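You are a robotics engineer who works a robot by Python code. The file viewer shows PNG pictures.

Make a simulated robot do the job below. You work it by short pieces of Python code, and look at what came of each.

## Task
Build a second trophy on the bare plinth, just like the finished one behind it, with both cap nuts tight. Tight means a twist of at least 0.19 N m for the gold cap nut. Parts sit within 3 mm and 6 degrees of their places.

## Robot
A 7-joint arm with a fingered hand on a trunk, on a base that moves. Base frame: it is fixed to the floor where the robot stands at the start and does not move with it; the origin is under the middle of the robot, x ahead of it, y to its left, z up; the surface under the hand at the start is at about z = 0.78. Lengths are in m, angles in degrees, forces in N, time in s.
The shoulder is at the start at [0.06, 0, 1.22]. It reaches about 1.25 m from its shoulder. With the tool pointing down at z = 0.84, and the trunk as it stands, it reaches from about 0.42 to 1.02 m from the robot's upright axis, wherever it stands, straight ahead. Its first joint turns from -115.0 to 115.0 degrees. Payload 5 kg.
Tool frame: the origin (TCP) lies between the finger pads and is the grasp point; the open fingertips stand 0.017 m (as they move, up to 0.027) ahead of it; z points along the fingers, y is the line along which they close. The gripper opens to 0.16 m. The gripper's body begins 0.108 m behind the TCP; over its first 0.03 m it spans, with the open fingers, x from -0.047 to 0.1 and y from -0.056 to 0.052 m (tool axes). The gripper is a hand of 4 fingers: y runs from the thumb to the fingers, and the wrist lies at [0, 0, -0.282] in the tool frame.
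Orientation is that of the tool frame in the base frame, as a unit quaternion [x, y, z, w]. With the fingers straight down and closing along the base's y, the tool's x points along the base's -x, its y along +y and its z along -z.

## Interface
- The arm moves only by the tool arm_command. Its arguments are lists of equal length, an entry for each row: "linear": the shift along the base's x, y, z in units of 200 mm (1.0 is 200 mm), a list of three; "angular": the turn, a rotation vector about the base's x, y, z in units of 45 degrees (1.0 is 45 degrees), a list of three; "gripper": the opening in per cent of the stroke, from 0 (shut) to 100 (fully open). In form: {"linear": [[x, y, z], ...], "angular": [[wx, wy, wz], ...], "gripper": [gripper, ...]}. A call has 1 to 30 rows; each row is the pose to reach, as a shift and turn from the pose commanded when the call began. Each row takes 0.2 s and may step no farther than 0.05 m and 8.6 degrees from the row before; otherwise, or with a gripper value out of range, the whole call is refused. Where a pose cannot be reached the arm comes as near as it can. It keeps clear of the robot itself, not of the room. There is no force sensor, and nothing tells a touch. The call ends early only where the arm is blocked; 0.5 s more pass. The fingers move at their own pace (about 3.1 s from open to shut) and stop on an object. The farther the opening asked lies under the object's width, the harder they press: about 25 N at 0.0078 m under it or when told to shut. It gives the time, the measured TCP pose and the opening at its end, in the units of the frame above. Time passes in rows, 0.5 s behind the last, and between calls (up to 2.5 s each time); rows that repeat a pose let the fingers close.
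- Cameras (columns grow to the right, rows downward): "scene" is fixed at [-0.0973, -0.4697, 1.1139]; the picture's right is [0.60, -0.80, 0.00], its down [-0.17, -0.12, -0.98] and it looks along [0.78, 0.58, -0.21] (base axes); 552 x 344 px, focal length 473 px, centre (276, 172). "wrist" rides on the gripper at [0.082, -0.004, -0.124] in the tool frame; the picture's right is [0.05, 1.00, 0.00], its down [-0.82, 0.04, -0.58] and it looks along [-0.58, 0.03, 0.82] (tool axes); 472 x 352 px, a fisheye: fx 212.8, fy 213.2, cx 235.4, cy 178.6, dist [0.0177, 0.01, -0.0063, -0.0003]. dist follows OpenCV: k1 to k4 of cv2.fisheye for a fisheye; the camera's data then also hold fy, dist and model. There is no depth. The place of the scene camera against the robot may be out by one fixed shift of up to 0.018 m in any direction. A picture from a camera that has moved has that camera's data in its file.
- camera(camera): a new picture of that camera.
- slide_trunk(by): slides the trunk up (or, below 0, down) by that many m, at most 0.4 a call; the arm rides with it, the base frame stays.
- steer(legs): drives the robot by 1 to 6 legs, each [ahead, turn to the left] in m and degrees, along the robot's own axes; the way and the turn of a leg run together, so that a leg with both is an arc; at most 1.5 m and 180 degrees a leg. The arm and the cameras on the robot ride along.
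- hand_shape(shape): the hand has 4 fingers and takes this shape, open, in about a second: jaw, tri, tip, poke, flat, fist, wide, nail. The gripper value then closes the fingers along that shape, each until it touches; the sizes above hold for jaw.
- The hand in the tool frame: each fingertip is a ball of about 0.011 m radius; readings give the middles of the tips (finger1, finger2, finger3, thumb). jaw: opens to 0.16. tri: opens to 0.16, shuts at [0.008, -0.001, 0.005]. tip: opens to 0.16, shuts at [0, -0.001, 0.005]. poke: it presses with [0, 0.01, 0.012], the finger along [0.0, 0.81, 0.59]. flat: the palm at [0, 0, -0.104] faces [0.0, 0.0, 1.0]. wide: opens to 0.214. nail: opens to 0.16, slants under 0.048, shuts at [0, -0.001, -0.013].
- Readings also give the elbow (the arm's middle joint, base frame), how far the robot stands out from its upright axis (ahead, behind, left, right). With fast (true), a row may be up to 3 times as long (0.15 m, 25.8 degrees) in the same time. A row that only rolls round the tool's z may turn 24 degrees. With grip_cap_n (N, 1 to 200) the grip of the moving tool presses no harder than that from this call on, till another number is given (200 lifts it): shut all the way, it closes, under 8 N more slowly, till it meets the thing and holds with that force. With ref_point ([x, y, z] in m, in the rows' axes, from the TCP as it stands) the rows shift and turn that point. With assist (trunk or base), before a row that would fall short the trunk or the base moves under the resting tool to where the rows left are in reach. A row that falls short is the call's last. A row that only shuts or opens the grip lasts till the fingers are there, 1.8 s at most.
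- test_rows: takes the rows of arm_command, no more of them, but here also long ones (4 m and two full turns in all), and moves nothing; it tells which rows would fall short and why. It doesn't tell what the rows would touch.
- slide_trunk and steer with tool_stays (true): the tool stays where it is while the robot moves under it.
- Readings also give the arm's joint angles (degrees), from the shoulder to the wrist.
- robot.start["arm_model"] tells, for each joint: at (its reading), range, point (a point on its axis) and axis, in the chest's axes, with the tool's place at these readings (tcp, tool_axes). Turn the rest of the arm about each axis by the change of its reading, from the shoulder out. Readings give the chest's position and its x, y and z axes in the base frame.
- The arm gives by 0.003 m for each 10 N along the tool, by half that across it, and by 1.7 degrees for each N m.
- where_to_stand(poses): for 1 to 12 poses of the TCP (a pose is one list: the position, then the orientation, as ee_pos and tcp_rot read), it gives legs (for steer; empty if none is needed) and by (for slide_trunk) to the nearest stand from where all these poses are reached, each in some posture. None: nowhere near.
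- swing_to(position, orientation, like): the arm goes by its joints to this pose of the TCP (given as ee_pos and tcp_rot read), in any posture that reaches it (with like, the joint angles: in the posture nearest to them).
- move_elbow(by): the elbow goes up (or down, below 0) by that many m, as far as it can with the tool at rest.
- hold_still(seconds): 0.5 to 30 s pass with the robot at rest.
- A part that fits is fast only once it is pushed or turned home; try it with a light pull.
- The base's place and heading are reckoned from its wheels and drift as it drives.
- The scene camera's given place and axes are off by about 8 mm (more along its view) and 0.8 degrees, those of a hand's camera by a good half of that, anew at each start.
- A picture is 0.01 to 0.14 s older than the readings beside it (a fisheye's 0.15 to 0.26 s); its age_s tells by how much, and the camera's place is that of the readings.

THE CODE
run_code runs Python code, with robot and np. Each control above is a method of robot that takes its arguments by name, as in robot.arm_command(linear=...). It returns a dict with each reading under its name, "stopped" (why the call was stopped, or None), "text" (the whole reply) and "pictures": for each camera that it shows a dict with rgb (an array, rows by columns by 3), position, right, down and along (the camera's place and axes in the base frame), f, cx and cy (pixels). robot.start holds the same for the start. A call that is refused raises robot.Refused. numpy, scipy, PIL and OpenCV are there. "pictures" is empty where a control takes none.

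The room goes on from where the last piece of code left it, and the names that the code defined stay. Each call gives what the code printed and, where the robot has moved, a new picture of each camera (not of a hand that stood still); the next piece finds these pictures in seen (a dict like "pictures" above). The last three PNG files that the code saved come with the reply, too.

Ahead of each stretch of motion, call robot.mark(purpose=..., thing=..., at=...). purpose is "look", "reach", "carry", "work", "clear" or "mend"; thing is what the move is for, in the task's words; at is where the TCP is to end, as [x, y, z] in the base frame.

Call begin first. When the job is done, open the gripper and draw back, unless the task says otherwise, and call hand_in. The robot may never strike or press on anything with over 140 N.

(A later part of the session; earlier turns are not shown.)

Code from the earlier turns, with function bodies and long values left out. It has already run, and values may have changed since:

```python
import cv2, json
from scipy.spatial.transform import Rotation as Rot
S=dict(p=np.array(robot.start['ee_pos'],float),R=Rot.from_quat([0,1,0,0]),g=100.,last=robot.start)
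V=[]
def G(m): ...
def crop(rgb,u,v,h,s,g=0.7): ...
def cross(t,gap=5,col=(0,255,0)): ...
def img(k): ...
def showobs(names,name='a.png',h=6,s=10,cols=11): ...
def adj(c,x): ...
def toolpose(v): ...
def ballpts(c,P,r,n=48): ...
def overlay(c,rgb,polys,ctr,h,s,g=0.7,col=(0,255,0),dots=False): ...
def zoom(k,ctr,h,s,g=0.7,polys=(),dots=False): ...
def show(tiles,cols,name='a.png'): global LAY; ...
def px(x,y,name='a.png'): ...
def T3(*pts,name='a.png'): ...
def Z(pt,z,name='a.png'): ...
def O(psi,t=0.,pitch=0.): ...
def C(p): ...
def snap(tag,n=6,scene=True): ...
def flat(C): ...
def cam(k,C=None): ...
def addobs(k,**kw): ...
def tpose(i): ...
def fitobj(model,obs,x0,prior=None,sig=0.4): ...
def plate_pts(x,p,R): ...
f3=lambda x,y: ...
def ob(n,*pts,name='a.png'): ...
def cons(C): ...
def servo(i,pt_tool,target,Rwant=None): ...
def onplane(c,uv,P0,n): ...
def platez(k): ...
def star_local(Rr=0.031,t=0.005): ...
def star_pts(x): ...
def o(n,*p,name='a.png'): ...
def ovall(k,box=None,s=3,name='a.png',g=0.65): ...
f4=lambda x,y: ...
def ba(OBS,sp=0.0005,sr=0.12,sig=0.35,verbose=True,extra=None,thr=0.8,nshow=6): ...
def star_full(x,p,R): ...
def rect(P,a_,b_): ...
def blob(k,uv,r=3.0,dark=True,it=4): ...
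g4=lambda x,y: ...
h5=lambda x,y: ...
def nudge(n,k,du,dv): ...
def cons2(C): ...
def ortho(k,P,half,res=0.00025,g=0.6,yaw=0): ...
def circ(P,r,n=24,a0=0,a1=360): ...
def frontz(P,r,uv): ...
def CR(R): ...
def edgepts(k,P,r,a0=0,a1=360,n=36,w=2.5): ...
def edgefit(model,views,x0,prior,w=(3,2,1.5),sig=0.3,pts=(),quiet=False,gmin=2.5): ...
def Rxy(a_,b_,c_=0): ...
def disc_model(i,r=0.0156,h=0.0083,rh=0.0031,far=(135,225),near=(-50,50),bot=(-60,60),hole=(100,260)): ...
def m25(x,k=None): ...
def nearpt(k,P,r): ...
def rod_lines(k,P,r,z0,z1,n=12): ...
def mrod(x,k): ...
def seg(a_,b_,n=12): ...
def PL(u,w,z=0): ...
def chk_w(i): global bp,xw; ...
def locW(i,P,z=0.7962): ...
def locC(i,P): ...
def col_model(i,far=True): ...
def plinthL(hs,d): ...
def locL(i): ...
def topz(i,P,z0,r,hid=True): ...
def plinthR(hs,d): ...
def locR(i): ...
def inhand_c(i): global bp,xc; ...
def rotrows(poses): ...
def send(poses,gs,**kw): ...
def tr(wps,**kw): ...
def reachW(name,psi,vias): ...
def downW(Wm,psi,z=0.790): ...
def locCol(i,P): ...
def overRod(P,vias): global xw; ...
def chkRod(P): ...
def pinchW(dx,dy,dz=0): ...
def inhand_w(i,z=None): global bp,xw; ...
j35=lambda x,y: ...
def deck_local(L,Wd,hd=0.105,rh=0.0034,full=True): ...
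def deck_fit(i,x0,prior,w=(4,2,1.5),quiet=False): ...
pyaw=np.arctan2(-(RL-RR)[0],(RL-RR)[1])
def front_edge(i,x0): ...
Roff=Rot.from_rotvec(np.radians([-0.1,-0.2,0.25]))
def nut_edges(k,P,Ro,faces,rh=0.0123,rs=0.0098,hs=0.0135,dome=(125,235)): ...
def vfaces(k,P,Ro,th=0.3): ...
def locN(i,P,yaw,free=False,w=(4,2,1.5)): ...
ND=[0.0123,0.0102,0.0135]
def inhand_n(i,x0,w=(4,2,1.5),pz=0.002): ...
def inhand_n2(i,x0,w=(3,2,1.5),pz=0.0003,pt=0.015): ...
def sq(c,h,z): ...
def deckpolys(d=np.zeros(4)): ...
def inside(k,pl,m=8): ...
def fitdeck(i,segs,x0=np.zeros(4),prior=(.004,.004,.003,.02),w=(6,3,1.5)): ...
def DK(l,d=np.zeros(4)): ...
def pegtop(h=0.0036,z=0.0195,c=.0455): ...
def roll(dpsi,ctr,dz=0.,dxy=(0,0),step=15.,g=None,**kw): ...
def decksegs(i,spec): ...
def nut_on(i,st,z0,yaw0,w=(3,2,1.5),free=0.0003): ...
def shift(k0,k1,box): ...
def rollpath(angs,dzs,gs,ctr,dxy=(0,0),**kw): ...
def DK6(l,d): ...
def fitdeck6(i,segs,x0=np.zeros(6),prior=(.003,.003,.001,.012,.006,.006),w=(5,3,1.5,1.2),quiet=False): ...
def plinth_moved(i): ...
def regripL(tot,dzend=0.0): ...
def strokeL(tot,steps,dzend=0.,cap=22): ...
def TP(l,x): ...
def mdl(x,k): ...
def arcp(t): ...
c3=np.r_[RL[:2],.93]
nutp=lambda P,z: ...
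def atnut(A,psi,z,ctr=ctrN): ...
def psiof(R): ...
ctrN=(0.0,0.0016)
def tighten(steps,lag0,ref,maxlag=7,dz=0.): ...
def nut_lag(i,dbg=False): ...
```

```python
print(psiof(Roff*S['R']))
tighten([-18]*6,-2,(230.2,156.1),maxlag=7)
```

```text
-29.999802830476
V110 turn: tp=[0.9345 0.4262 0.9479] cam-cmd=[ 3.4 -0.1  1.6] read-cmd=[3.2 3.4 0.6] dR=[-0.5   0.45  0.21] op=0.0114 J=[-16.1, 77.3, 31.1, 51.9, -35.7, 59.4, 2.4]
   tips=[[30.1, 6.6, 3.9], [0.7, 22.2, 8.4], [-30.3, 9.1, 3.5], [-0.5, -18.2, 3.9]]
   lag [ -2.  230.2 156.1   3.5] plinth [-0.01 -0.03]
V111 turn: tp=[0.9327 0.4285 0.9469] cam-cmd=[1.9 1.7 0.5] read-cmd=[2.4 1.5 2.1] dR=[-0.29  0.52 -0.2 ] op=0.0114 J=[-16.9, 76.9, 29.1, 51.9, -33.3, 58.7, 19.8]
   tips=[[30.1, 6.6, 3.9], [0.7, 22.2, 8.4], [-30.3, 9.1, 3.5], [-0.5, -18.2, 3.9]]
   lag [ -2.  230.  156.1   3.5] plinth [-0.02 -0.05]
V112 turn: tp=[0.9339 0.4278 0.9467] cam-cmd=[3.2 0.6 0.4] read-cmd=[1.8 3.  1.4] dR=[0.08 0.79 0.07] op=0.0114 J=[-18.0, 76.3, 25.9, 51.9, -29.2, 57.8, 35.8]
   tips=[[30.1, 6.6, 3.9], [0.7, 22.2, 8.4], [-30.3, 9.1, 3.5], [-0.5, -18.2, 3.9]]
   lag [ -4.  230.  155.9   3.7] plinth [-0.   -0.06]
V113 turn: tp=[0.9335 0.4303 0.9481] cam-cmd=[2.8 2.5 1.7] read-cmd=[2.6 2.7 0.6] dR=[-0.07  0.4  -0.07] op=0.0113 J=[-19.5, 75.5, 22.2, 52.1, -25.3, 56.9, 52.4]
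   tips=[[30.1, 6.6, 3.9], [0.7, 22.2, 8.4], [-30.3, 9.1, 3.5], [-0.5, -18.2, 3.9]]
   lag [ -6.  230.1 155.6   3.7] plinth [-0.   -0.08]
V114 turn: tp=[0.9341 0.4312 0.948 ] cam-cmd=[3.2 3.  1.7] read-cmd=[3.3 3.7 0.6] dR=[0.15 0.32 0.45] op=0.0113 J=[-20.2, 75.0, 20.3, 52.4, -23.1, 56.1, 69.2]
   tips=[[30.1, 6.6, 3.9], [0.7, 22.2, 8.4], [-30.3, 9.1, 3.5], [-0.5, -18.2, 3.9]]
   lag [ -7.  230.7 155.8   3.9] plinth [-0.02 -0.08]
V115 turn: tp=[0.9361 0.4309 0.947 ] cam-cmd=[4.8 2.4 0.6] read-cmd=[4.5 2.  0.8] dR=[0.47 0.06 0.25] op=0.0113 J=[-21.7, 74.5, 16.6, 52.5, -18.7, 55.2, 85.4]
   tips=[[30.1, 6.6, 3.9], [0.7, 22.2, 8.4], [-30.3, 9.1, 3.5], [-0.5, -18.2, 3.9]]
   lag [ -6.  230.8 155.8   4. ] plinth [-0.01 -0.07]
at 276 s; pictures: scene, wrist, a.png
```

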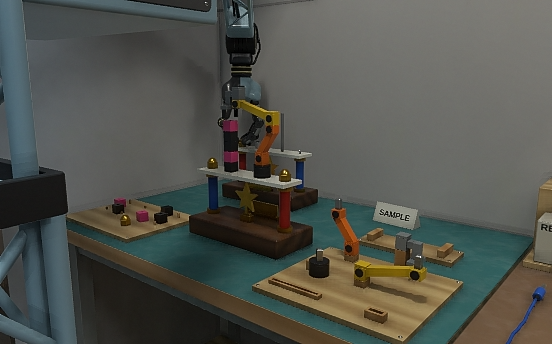

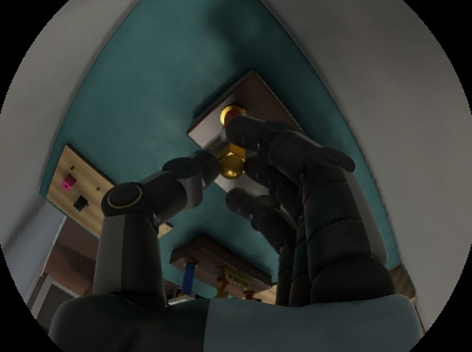

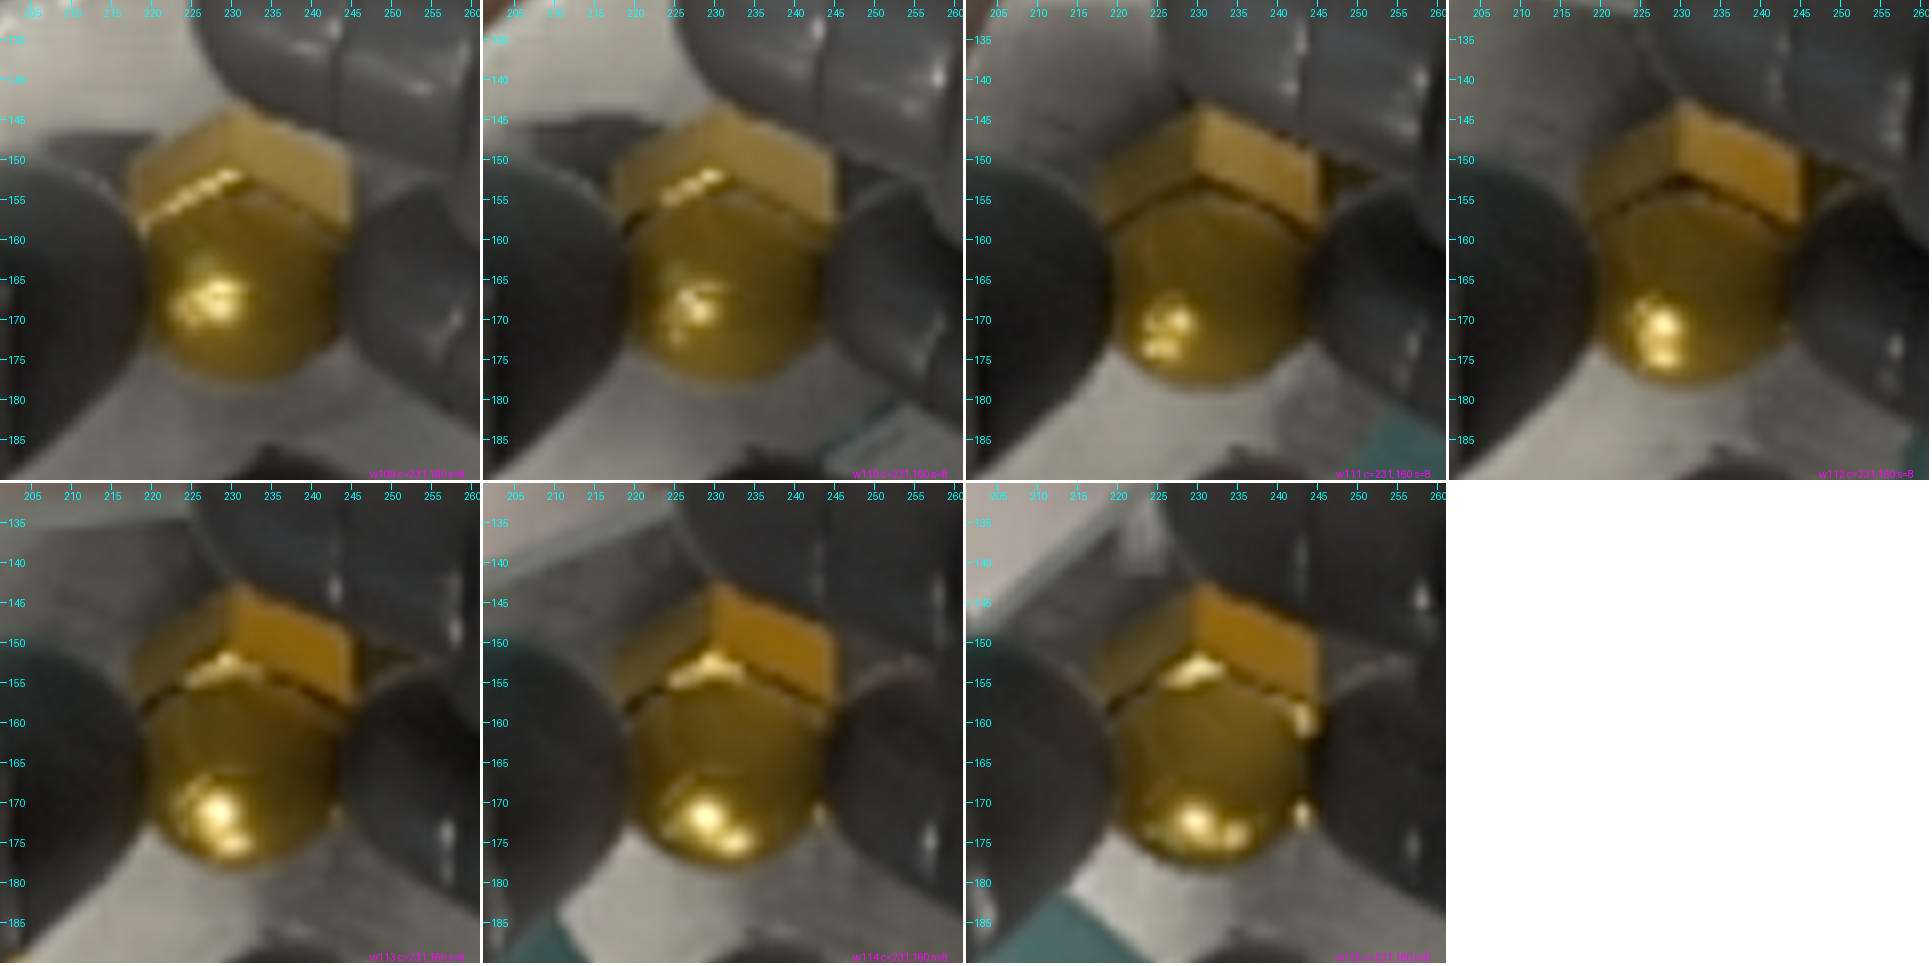

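```python
T=[]
for i,psi,tot in[(80,-5,120),(83,-14,370),(91,-8,795),(107,0,1086),(108,-15,1101)]:
    sp=[('-x',.0,.092),('+x',.10,.112)]+([('+x',-.02,.02)] if psi>-10 else [('+x',-.05,-.02)])
    x0=np.array([.004,.0017,0,0,0,0])*(i<95)+[-.002,0,-.001,-.015,0,0]
    xd,md=fitdeck6(i,decksegs(i,sp),x0=x0,prior=(.003,.001,.001,.03,.002,.002),quiet=True)
    st=DK6([0,.105,0],xd); dy=Rot.from_euler('z',pyaw).apply([0,1,0]); k='w%d'%i
    fs=vfaces(k,st,Rxy(0,0,np.radians(psi+180)))
    m=lambda x,k=k:nut_edges(k,st+dy*x[2]+[0,0,x[0]],Rxy(0,0,x[1]),fs,*ND)
    x=edgefit(m,[k],np.array([0.001,np.radians(psi+180),0]),np.array([.004,.3,.003]),w=(3,2,1.5),quiet=True); print(i,tot,'height',round(x[0]*1000,2),'dy',round(x[2]*1000,1),xd.round(4))
    T+=[zoom(k,(232,155),38,5,polys=m(x)+md,dots=True)]
T+=[zoom(k,c3,9.5,20) for k in('s80','s83','s91','s107','s108')]
show(T,5)
```

```text
80 120 height 3.11 dy -0.3 [ 0.0001  0.0017 -0.0018 -0.0393 -0.0003  0.0002]
83 370 height 1.86 dy -0.6 [ 0.0016  0.0017 -0.0011 -0.0201 -0.0002  0.    ]
91 795 height 0.77 dy -1.2 [ 0.0043  0.0017 -0.0018 -0.0069 -0.0004  0.0002]
107 1086 height -0.4 dy -0.3 [ 0.0016 -0.     -0.0005 -0.0045  0.0004 -0.0001]
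108 1101 height -0.84 dy -0.1 [-0.0001 -0.     -0.0008 -0.0048 -0.0003 -0.    ]
at 276 s; pictures: a.png
```

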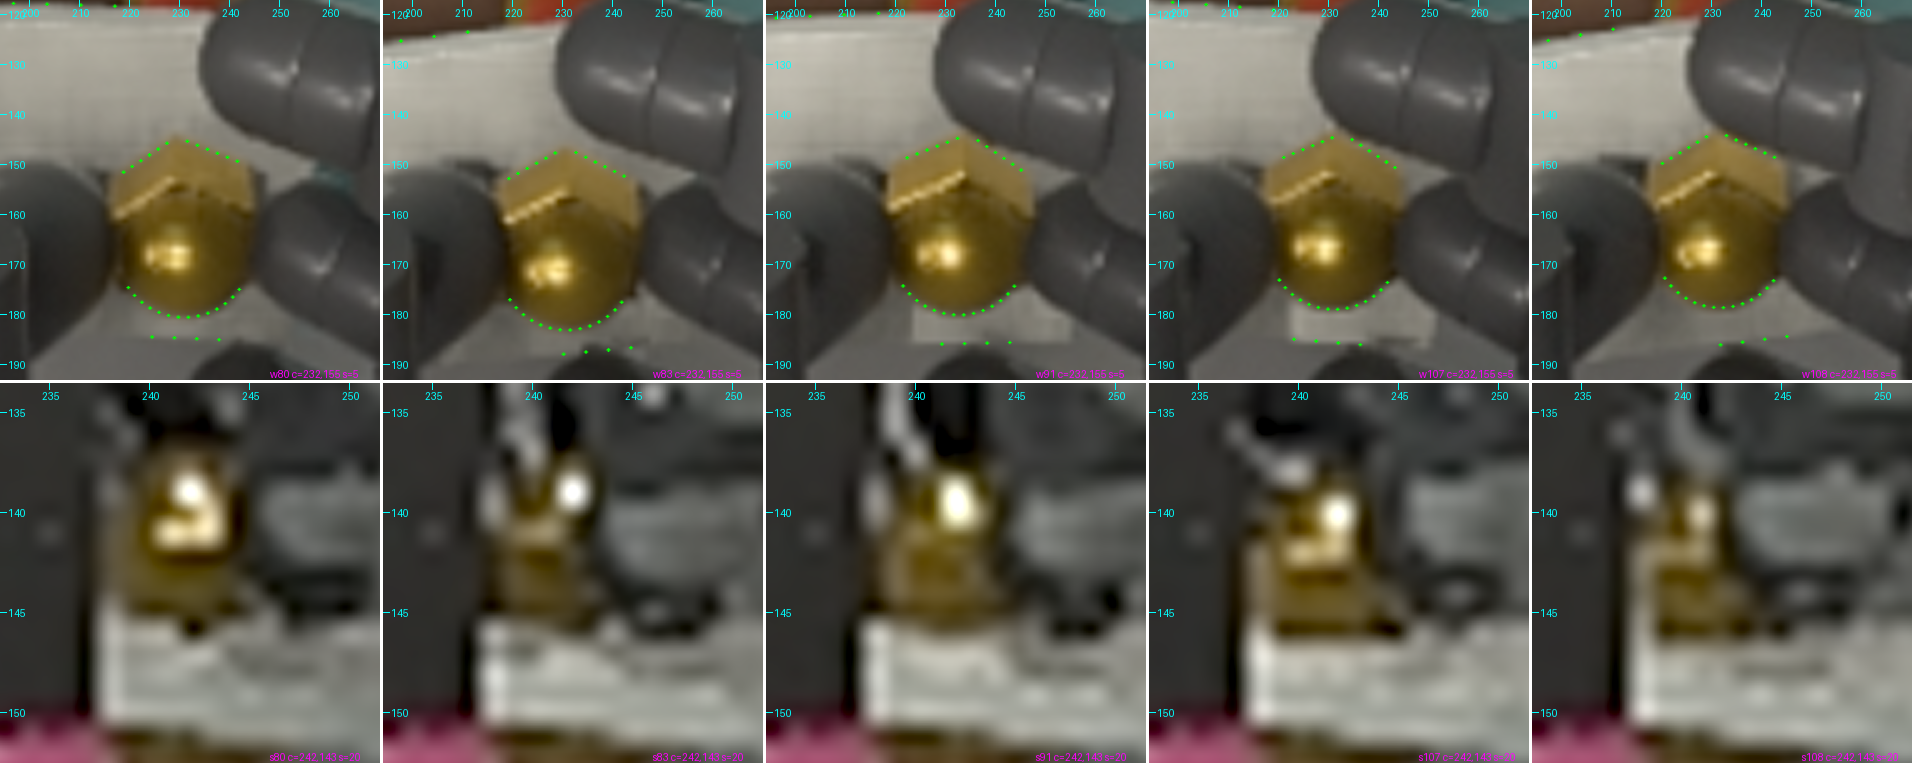

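```python
def regrip(tot,dzend=0.0,dxy=(0,0),lift=.014):
    angs=[0,2,10]+list(np.linspace(10,tot-15,int(np.ceil((tot-25)/22))+1)[1:])+[tot-7,tot-2,tot]
    n=len(angs); k=n-6; dzs=np.array([.003,.010,lift]+[lift]*k+[.006,.002,0.])
    dzs[3:3+k]=np.minimum(lift,max(.009,lift-0.001*k)+0.001*np.arange(k)[::-1]); dzs[-3:]+=dzend
    gs=[.022,.028,.034]+[.036]*(n-5)+[.033,.027]
    rollpath(angs,dzs,gs,ctrN,dxy=dxy)
def grip(cap=20):
    send([(S['p'],S['R'])]*3,[G(.016),G(.007),G(.006)],grip_cap_n=cap)
    t=np.array(S['last']['fingertips']); gap=t[1,1]-t[3,1]-0.022
    snap('gripped',n=3); lag=nut_lag(len(V)-1); print('gap',round(gap*1000,1),'lag',lag); return gap,lag
regrip(246,dxy=(0.001,0.0003))
gap,lag=grip()
if gap<0.0202 and abs(lag[0])<8 and abs(lag[1]-230.5)<2 and abs(lag[2]-156.5)<2.2:
    tighten([-40,-30]+[-18]*10,lag[0],lag[1:3],maxlag=8)
else: show([zoom('w%d'%(len(V)-1),(231,160),30,12)],1)
```

```text
V116 gripped: tp=[0.9407 0.4286 0.9453] cam-cmd=[ 5.9  0.5 -1. ] read-cmd=[ 5.   1.4 -0.5] dR=[ 0.11 -0.77  0.03] op=0.0188 J=[-9.0, 83.3, 52.2, 52.3, -59.7, 65.4, -145.3]
   tips=[[30.1, 10.4, 3.0], [0.0, 24.4, 7.1], [-30.4, 12.1, 3.0], [0.0, -17.9, 1.8]]
gap 20.3 lag (3.0, 231.2, 156.6, 2.67)
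at 281 s; pictures: scene, wrist, a.png
```

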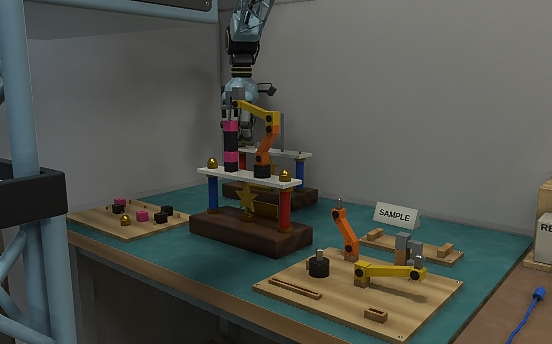

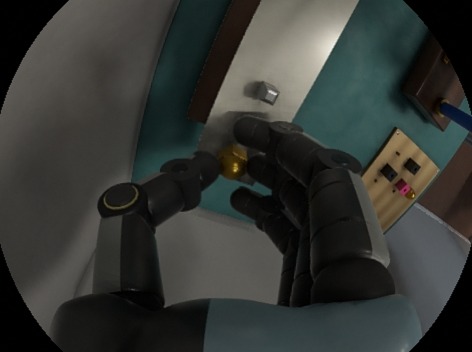

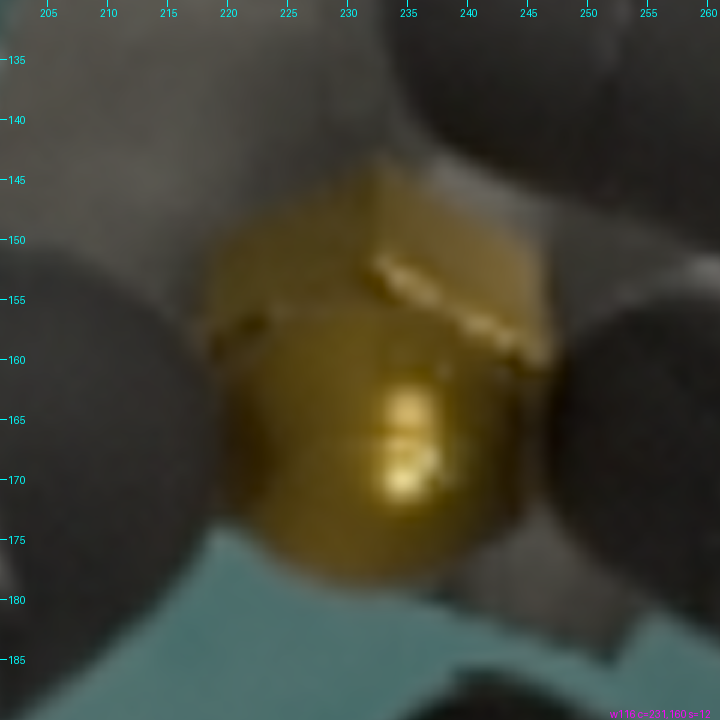

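```python
tighten([-30,-30]+[-18]*10,2,(231,156.5),maxlag=8)
```

```text
V117 turn: tp=[0.9415 0.4274 0.9469] cam-cmd=[6.6 0.  0.5] read-cmd=[5.4 0.6 0.1] dR=[-0.43 -0.49  0.23] op=0.0143 J=[-10.1, 82.4, 49.3, 51.6, -56.4, 65.1, -116.7]
   tips=[[30.6, 8.8, 3.3], [0.1, 24.9, 8.4], [-29.9, 8.9, 2.8], [0.0, -17.3, 2.3]]
   lag [ -2.  232.  155.8   3. ] plinth [-0.01 -0.03]
V118 turn: tp=[0.9405 0.4268 0.9477] cam-cmd=[6.  0.2 1.3] read-cmd=[4.  1.2 2.3] dR=[-0.33 -0.29  0.27] op=0.0129 J=[-11.3, 80.8, 44.8, 51.9, -51.4, 63.3, -88.1]
   tips=[[30.2, 8.0, 2.6], [-0.7, 22.2, 6.7], [-29.2, 8.1, 3.6], [0.0, -17.3, 2.3]]
   lag [ -4.  231.1 154.2   3. ] plinth [-0.01 -0.05]
V119 turn: tp=[0.9399 0.4272 0.9497] cam-cmd=[5.8 0.9 3.3] read-cmd=[4.8 3.8 1.4] dR=[-0.27 -0.46  0.12] op=0.0146 J=[-11.8, 80.0, 43.1, 52.2, -49.4, 62.7, -70.5]
   tips=[[30.1, 13.3, 5.2], [-0.1, 19.8, 6.5], [-30.6, 14.0, 4.4], [0.0, -18.1, 3.6]]
   lag [-22.  229.8 153.1   2.9] plinth [-0.02 -0.08]
at 285 s; pictures: scene, wrist, a.png
```

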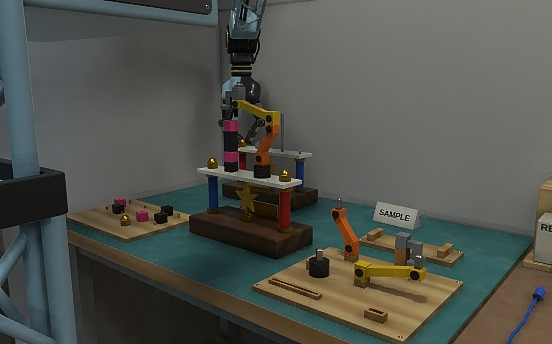

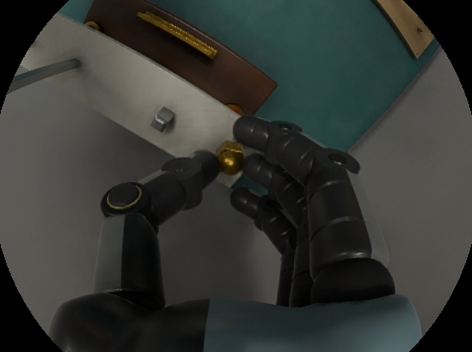

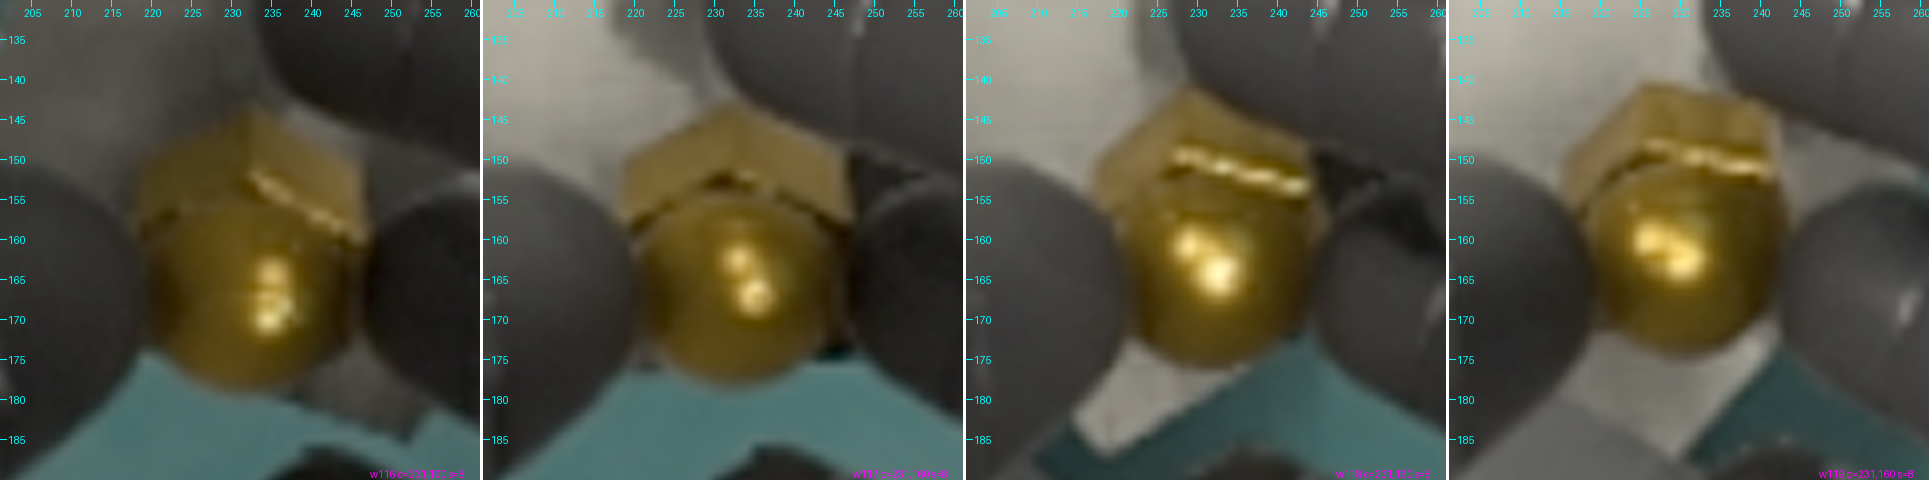

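```python
print(psiof(Roff*S['R']),S['p'])
rollpath([0,0,-8,-16,-24,-28,-28],[0,0,0,-.001,-.002,-.0033,-.0038],[.024,.033,.034,.034,.034,.032,.030],ctrN,dxy=(0.001,0))
snap('regrip low'); i=len(V)-1; print(nut_lag(i))
sp=[('-x',.0,.092),('+x',.10,.112),('+x',-.02,.02)]
xd,md=fitdeck6(i,decksegs(i,sp),x0=[0,0,-.001,0,0,0],prior=(.003,.001,.001,.03,.002,.002))
st=DK6([0,.105,0],xd); p,R=tpose(i); x,m=nut_on(i,st,-0.001,182,free=0.001); print(x,'in tool',R.inv().apply(st+np.r_[x[2:4],x[0]]-p))
show([zoom('w%d'%i,(230,162),36,10,polys=m+md,dots=True),zoom('s%d'%i,c3,15,24,polys=deckpolys(),dots=True)],2)
```

```text
29.999949164469882 [0.9341 0.4263 0.9463]
V120 regrip low: tp=[0.938  0.4277 0.9437] cam-cmd=[3.7 1.6 1.1] read-cmd=[2.4 2.2 0.1] dR=[-0.49 -0.24  0.08] op=0.0321 J=[-13.5, 79.0, 38.4, 52.1, -44.4, 61.0, -44.1]
   tips=[[29.7, 26.2, 5.8], [0.7, 25.2, 5.9], [-29.6, 26.3, 5.8], [-0.7, -27.0, 3.0]]
(14.0, 228.1, 157.6, 3.1)
edgefit rms 0.57 x [ 0.002  -0.     -0.0003  0.0062 -0.     -0.0001] sd [0.0002 0.001  0.0003 0.002  0.0019 0.002 ]
edgefit rms 0.57 x [ 0.0014  2.949  -0.0012  0.0001] sd [0.0005 0.0271 0.0003 0.0001]
[ 0.0014  2.949  -0.0012  0.0001] in tool [0.0011 0.0014 0.0208]
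at 288 s; pictures: scene, wrist, a.png
```

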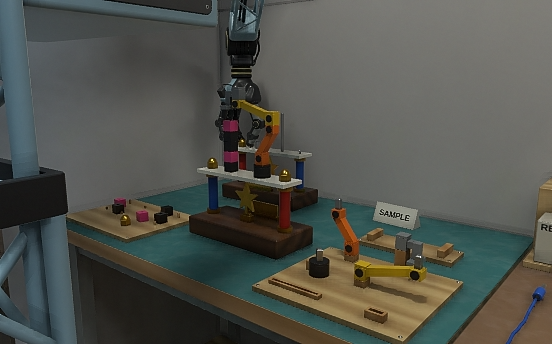

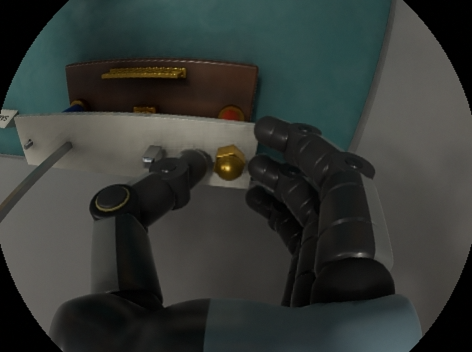

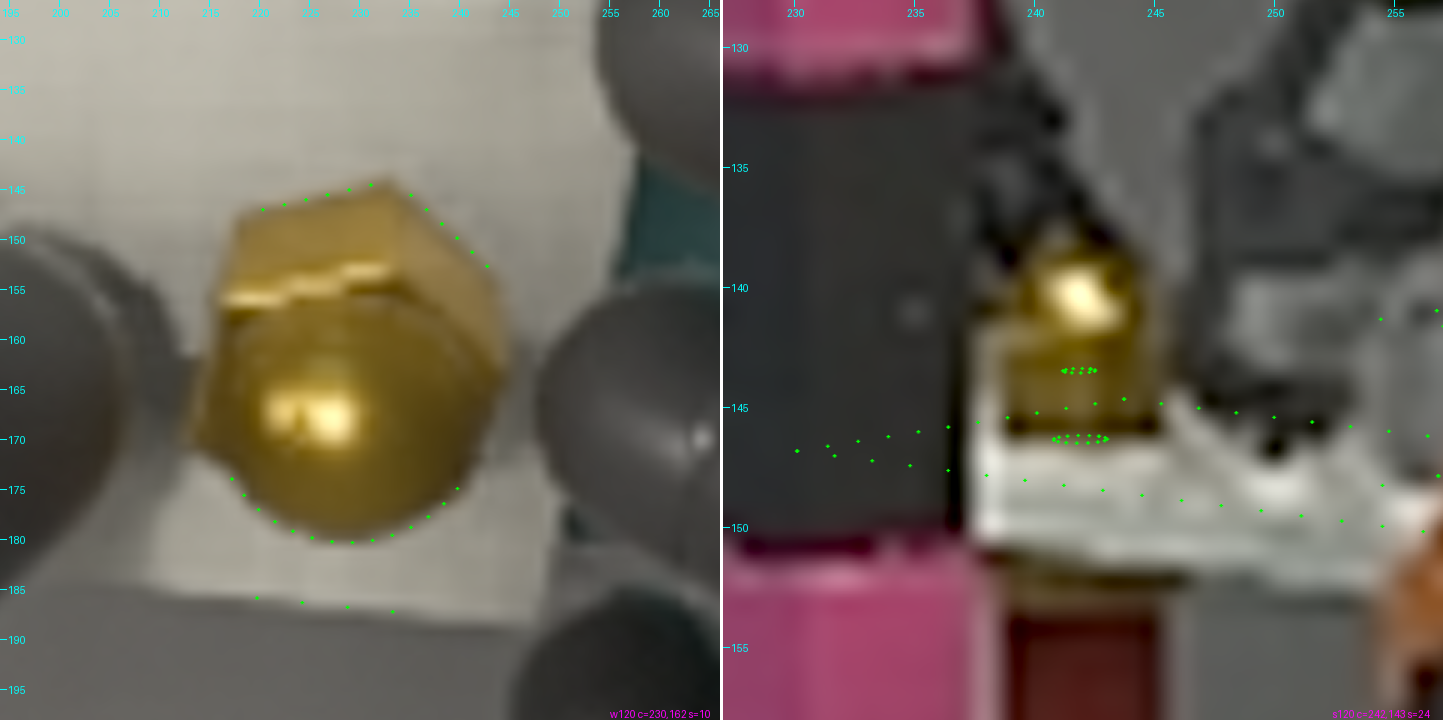

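```python
rollpath([-5,-9],[0,0],[.026,.020],ctrN,grip_cap_n=25)
send([(S['p'],S['R'])]*3,[G(.008),G(.003),G(.003)])
snap('gripped low'); i=len(V)-1; print(nut_lag(i),shift('s120','s%d'%i,(298,183,324,210)))
show([zoom('w%d'%i,(230,162),36,10),zoom('s%d'%i,c3,15,24,polys=deckpolys(),dots=True)],2)
```

```text
V121 gripped low: tp=[0.9354 0.4259 0.9411] cam-cmd=[ 1.3 -0.2 -1.4] read-cmd=[0.8 1.4 0.1] dR=[ 0.05 -0.21  0.55] op=0.0227 J=[-12.9, 79.0, 38.8, 52.8, -44.7, 60.3, -35.4]
   tips=[[30.1, 11.4, 2.3], [-0.3, 22.5, 6.4], [-29.7, 25.1, 6.9], [-0.3, -20.6, 2.0]]
(7.0, 229.1, 158.8, 3.13) (array([0.  , 0.06]), 0.9988)
at 290 s; pictures: scene, wrist, a.png
```

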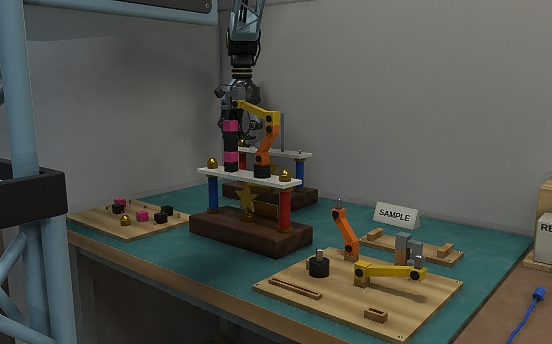

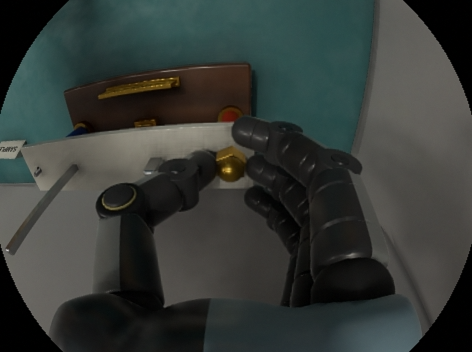

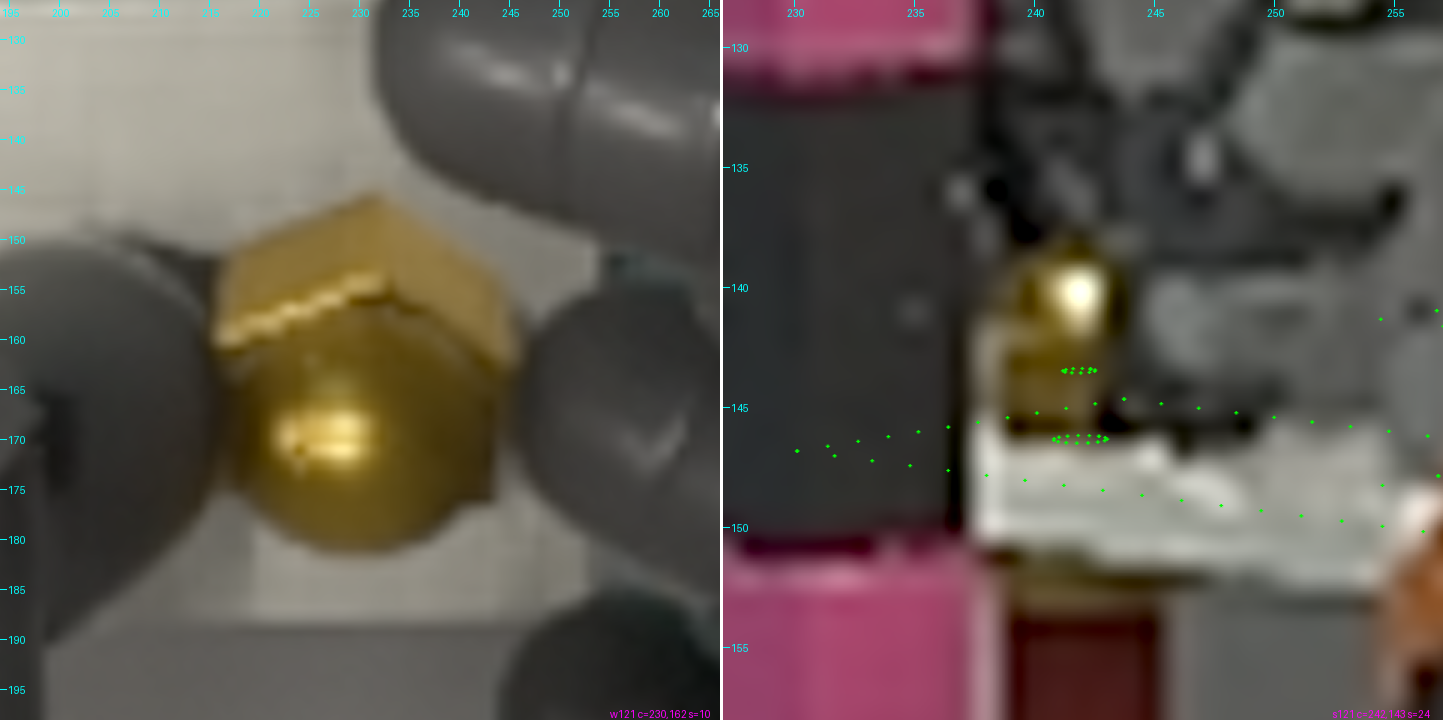

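```python
pc=S['p']+[0.0005,0,0.002]
send([(pc,S['R'])]*5,[G(.003)]*5)
snap('gripped low'); i=len(V)-1; print(nut_lag(i),shift('s120','s%d'%i,(298,183,324,210)))
show([zoom('w%d'%i,(230,162),36,10),zoom('s%d'%i,c3,15,24,polys=deckpolys(),dots=True)],2)
```

```text
V122 gripped low: tp=[0.9368 0.4266 0.9413] cam-cmd=[ 2.2  0.5 -3.2] read-cmd=[ 1.3  0.1 -1.7] dR=[-0.03 -0.1   0.61] op=0.022 J=[-13.1, 79.1, 38.8, 52.5, -44.5, 60.7, -35.6]
   tips=[[30.1, 11.4, 2.3], [-0.3, 22.5, 6.4], [-30.7, 23.6, 7.0], [0.2, -19.8, 3.8]]
(7.0, 229.1, 158.2, 3.24) (array([0.01, 0.02]), 0.999)
at 291 s; pictures: scene, wrist, a.png
```

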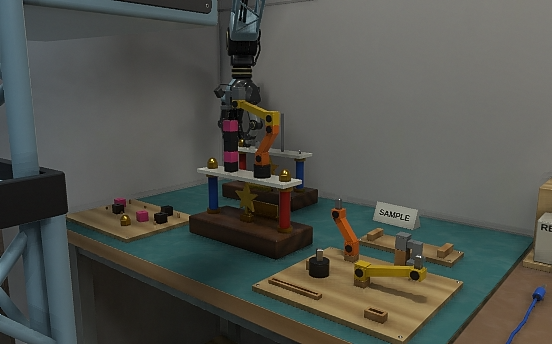

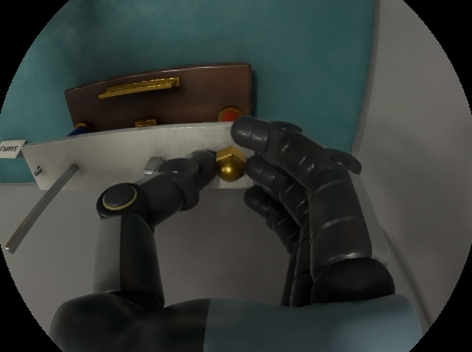

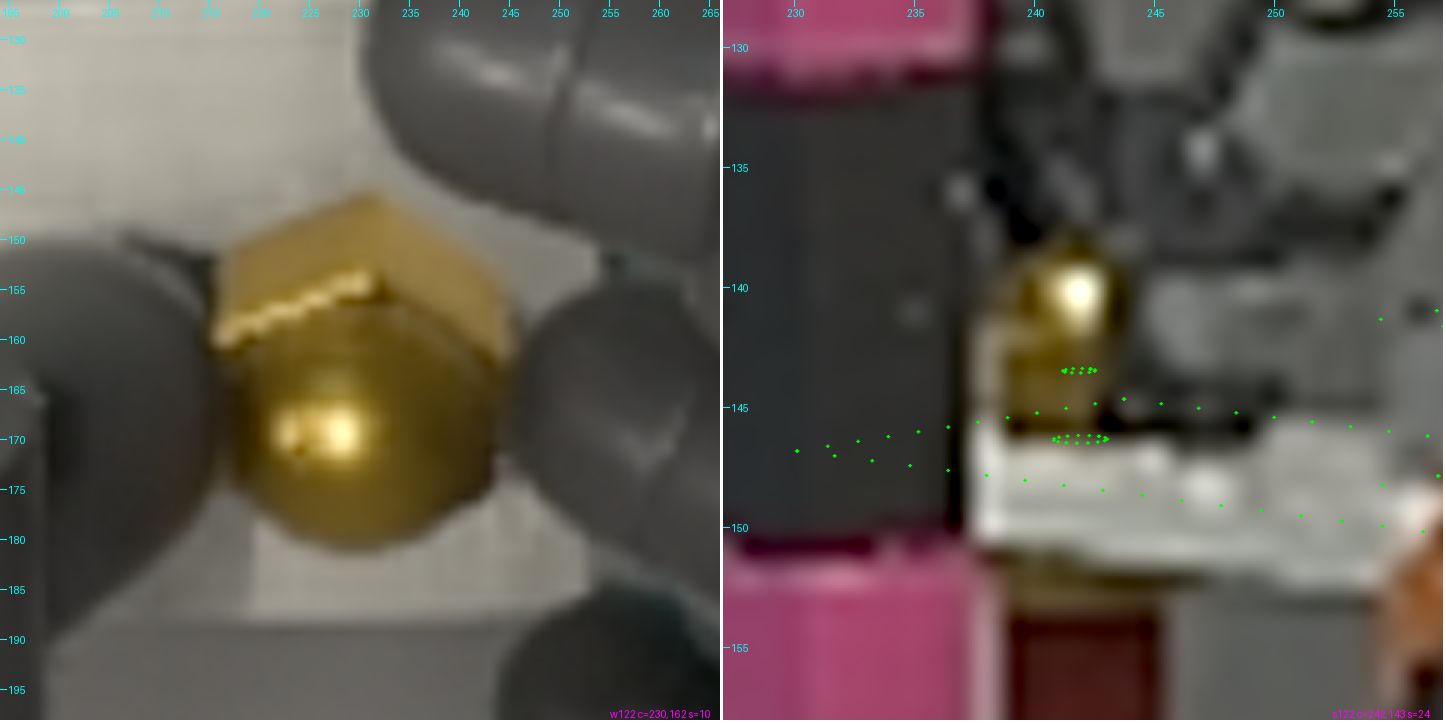

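```python
pc=S['p']+[0.0005,0,0.0004]
send([(pc,S['R'])]*6,[G(.032),G(.032),G(.016),G(.003),G(.003),G(.003)])
snap('gripped low'); i=len(V)-1; print(nut_lag(i),shift('s120','s%d'%i,(298,183,324,210)))
show([zoom('w%d'%i,(230,162),36,10),zoom('s%d'%i,c3,15,24,polys=deckpolys(),dots=True)],2)
```

```text
V123 gripped low: tp=[0.9381 0.4244 0.9442] cam-cmd=[ 3.1 -1.7 -0.7] read-cmd=[ 2.4  0.6 -1. ] dR=[-0.37 -0.16  0.08] op=0.018 J=[-13.2, 79.1, 38.6, 52.1, -44.5, 61.0, -35.2]
   tips=[[29.9, 12.9, 3.9], [0.8, 22.3, 6.6], [-30.3, 13.9, 4.7], [0.2, -19.8, 3.8]]
(3.0, 230.0, 156.1, 3.16) (array([-0.02,  0.01]), 0.9991)
at 294 s; pictures: scene, wrist, a.png
```

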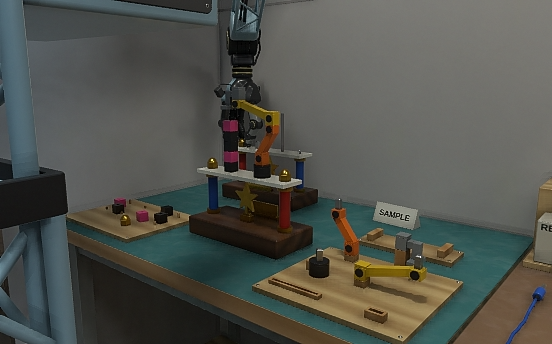

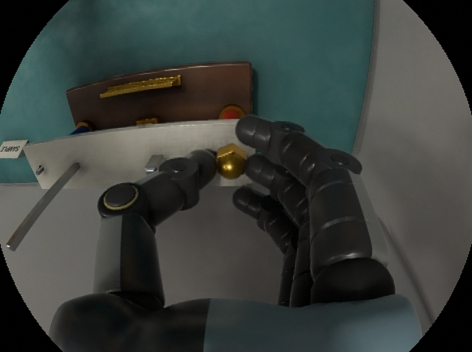

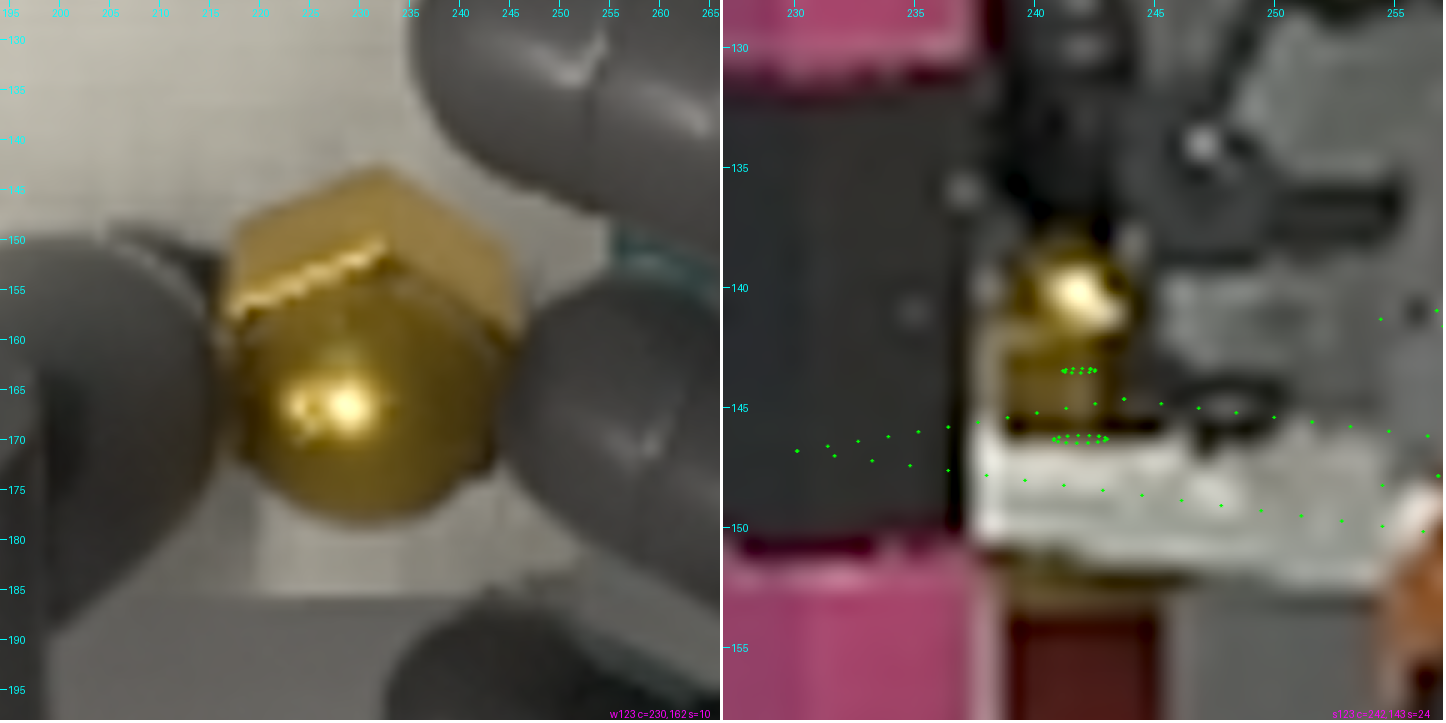

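```python
P_=S['p'].copy()
send([(P_+[0,0,-d],S['R']) for d in(.001,.002,.003,.0035,.0035,.0035)],[G(.0)]*6)
snap('preload',n=3); i=len(V)-1; lag=nut_lag(i); print(lag)
tighten([-10,-10],lag[0],lag[1:3],maxlag=12)
```

```text
V124 preload: tp=[0.938  0.4245 0.9438] cam-cmd=[ 2.9 -1.6  2.3] read-cmd=[1.  0.7 2. ] dR=[-0.21 -0.07  0.11] op=0.0145 J=[-13.2, 79.2, 38.6, 52.0, -44.4, 61.0, -35.4]
   tips=[[29.8, 6.2, 2.2], [0.8, 22.3, 6.6], [-29.8, 7.1, 2.4], [-0.2, -18.0, 3.1]]
(-7.0, 231.1, 156.4, 3.47)
V125 turn: tp=[0.9365 0.4246 0.9433] cam-cmd=[ 1.7 -1.5  1.8] read-cmd=[ 3.4 -0.2  2.1] dR=[0.08 0.26 0.04] op=0.0139 J=[-13.6, 78.8, 37.1, 51.9, -42.3, 60.6, -26.3]
   tips=[[29.8, 6.2, 2.2], [0.8, 22.3, 6.6], [-29.8, 7.1, 2.4], [-0.2, -18.0, 3.1]]
   lag [ -9.  231.4 156.8   3.6] plinth [-0.01 -0.02]
V126 turn: tp=[0.9368 0.425  0.9442] cam-cmd=[ 2.2 -1.3  2.8] read-cmd=[ 3.2 -0.2  2. ] dR=[-0.26 -0.01  0.06] op=0.0142 J=[-14.3, 78.3, 35.2, 52.1, -40.5, 59.9, -16.9]
   tips=[[29.8, 6.2, 2.2], [0.0, 22.5, 5.7], [-29.8, 7.1, 2.4], [-0.2, -18.0, 3.1]]
   lag [ -8.  230.9 156.9   3.6] plinth [ 0.01 -0.03]
at 297 s; pictures: scene, wrist, a.png
```

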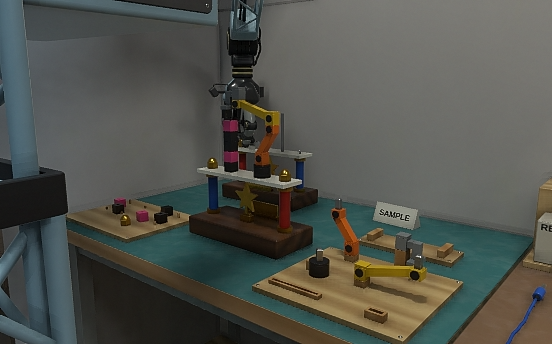

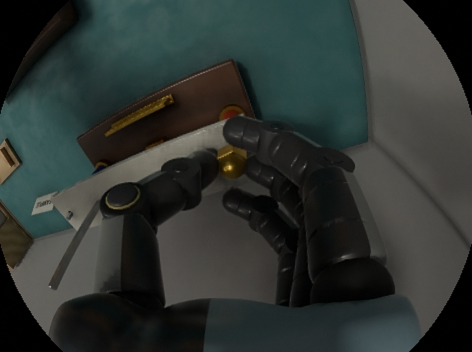

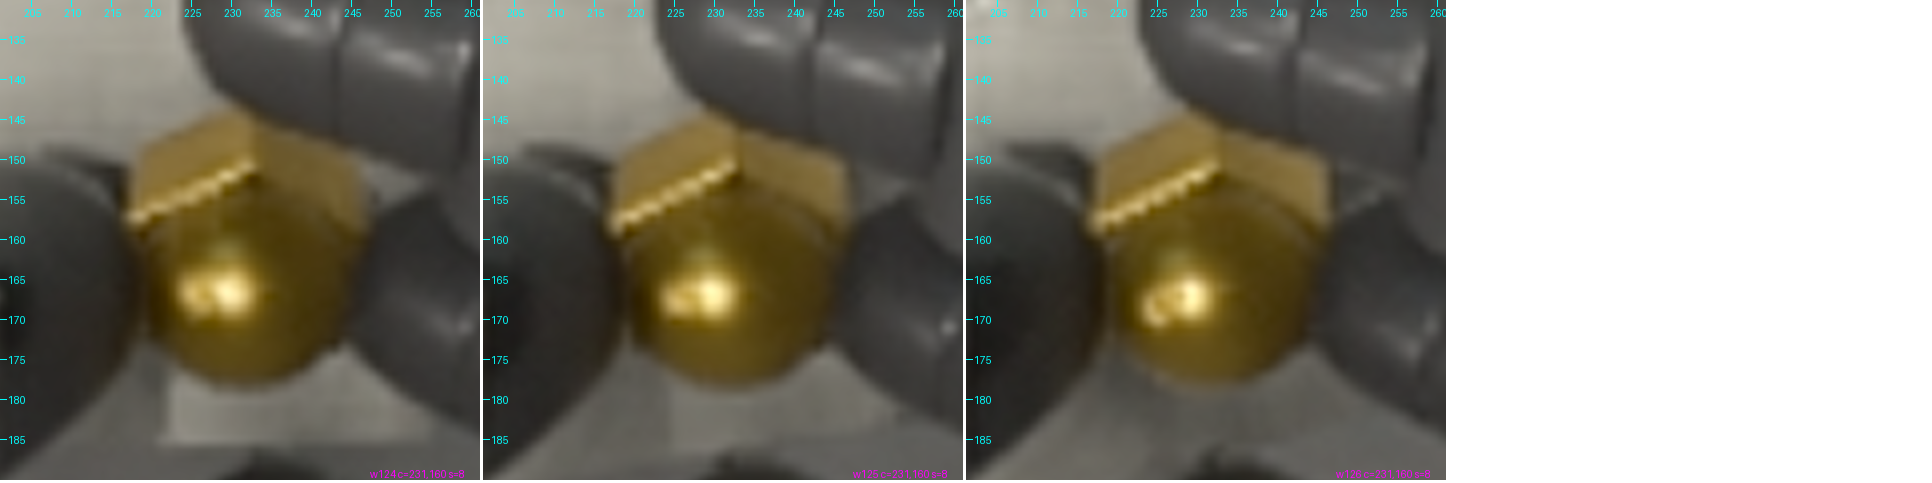

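```python
tighten([-14]*5,-6,(231,156.8),maxlag=7)
```

```text
V127 turn: tp=[0.9353 0.426  0.9436] cam-cmd=[ 1.1 -0.5  2.2] read-cmd=[ 1.  -0.4  2.9] dR=[-0.02  0.18  0.14] op=0.0142 J=[-15.2, 77.6, 32.8, 52.3, -37.6, 59.1, -3.9]
   tips=[[29.8, 6.2, 2.2], [0.0, 22.5, 5.7], [-29.8, 7.1, 2.4], [-0.2, -18.0, 3.1]]
   lag [ -9.  230.8 157.    3.7] plinth [-0.01 -0.02]
V128 turn: tp=[0.936  0.4249 0.9437] cam-cmd=[ 2.  -1.9  2.2] read-cmd=[ 0.8 -0.2  2.7] dR=[-0.2   0.38  0.21] op=0.0143 J=[-16.2, 77.3, 30.3, 51.6, -34.6, 59.0, 8.6]
   tips=[[29.8, 6.2, 2.2], [0.0, 22.5, 5.7], [-29.8, 7.1, 2.4], [-0.2, -18.0, 3.1]]
   lag [ -9.  230.4 156.9   3.6] plinth [-0.07 -0.01]
V129 turn: tp=[0.9353 0.4253 0.9429] cam-cmd=[ 1.5 -1.8  1.4] read-cmd=[ 0.2 -0.   2.2] dR=[-0.03  0.42  0.21] op=0.0143 J=[-16.6, 77.0, 29.2, 52.0, -33.3, 58.4, 22.3]
   tips=[[29.8, 6.2, 2.2], [0.0, 22.5, 5.7], [-29.8, 7.1, 2.4], [-0.2, -18.0, 3.1]]
   lag [-10.  230.1 156.8   3.6] plinth [-0.14 -0.01]
V130 turn: tp=[0.9352 0.4275 0.9431] cam-cmd=[ 1.5 -0.   1.7] read-cmd=[ 0.4 -0.1  0.8] dR=[-0.01  0.71  0.27] op=0.0137 J=[-17.7, 76.7, 26.7, 51.4, -30.2, 58.2, 34.8]
   tips=[[29.8, 6.2, 2.2], [0.0, 22.5, 5.7], [-29.8, 7.1, 2.4], [-0.1, -18.0, 3.7]]
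   lag [-10.  230.  156.9   3.7] plinth [-0.15 -0.03]
V131 turn: tp=[0.9344 0.4286 0.9431] cam-cmd=[0.7 0.7 1.6] read-cmd=[1.3 1.8 2.1] dR=[-0.08  0.45  0.43] op=0.0135 J=[-18.9, 76.1, 23.8, 51.7, -27.3, 57.2, 47.8]
   tips=[[29.8, 6.2, 2.2], [0.0, 22.5, 5.7], [-29.8, 7.1, 2.4], [-0.1, -18.0, 3.7]]
   lag [-10.  229.8 157.    3.8] plinth [-0.18 -0.04]
at 302 s; pictures: scene, wrist, a.png
```

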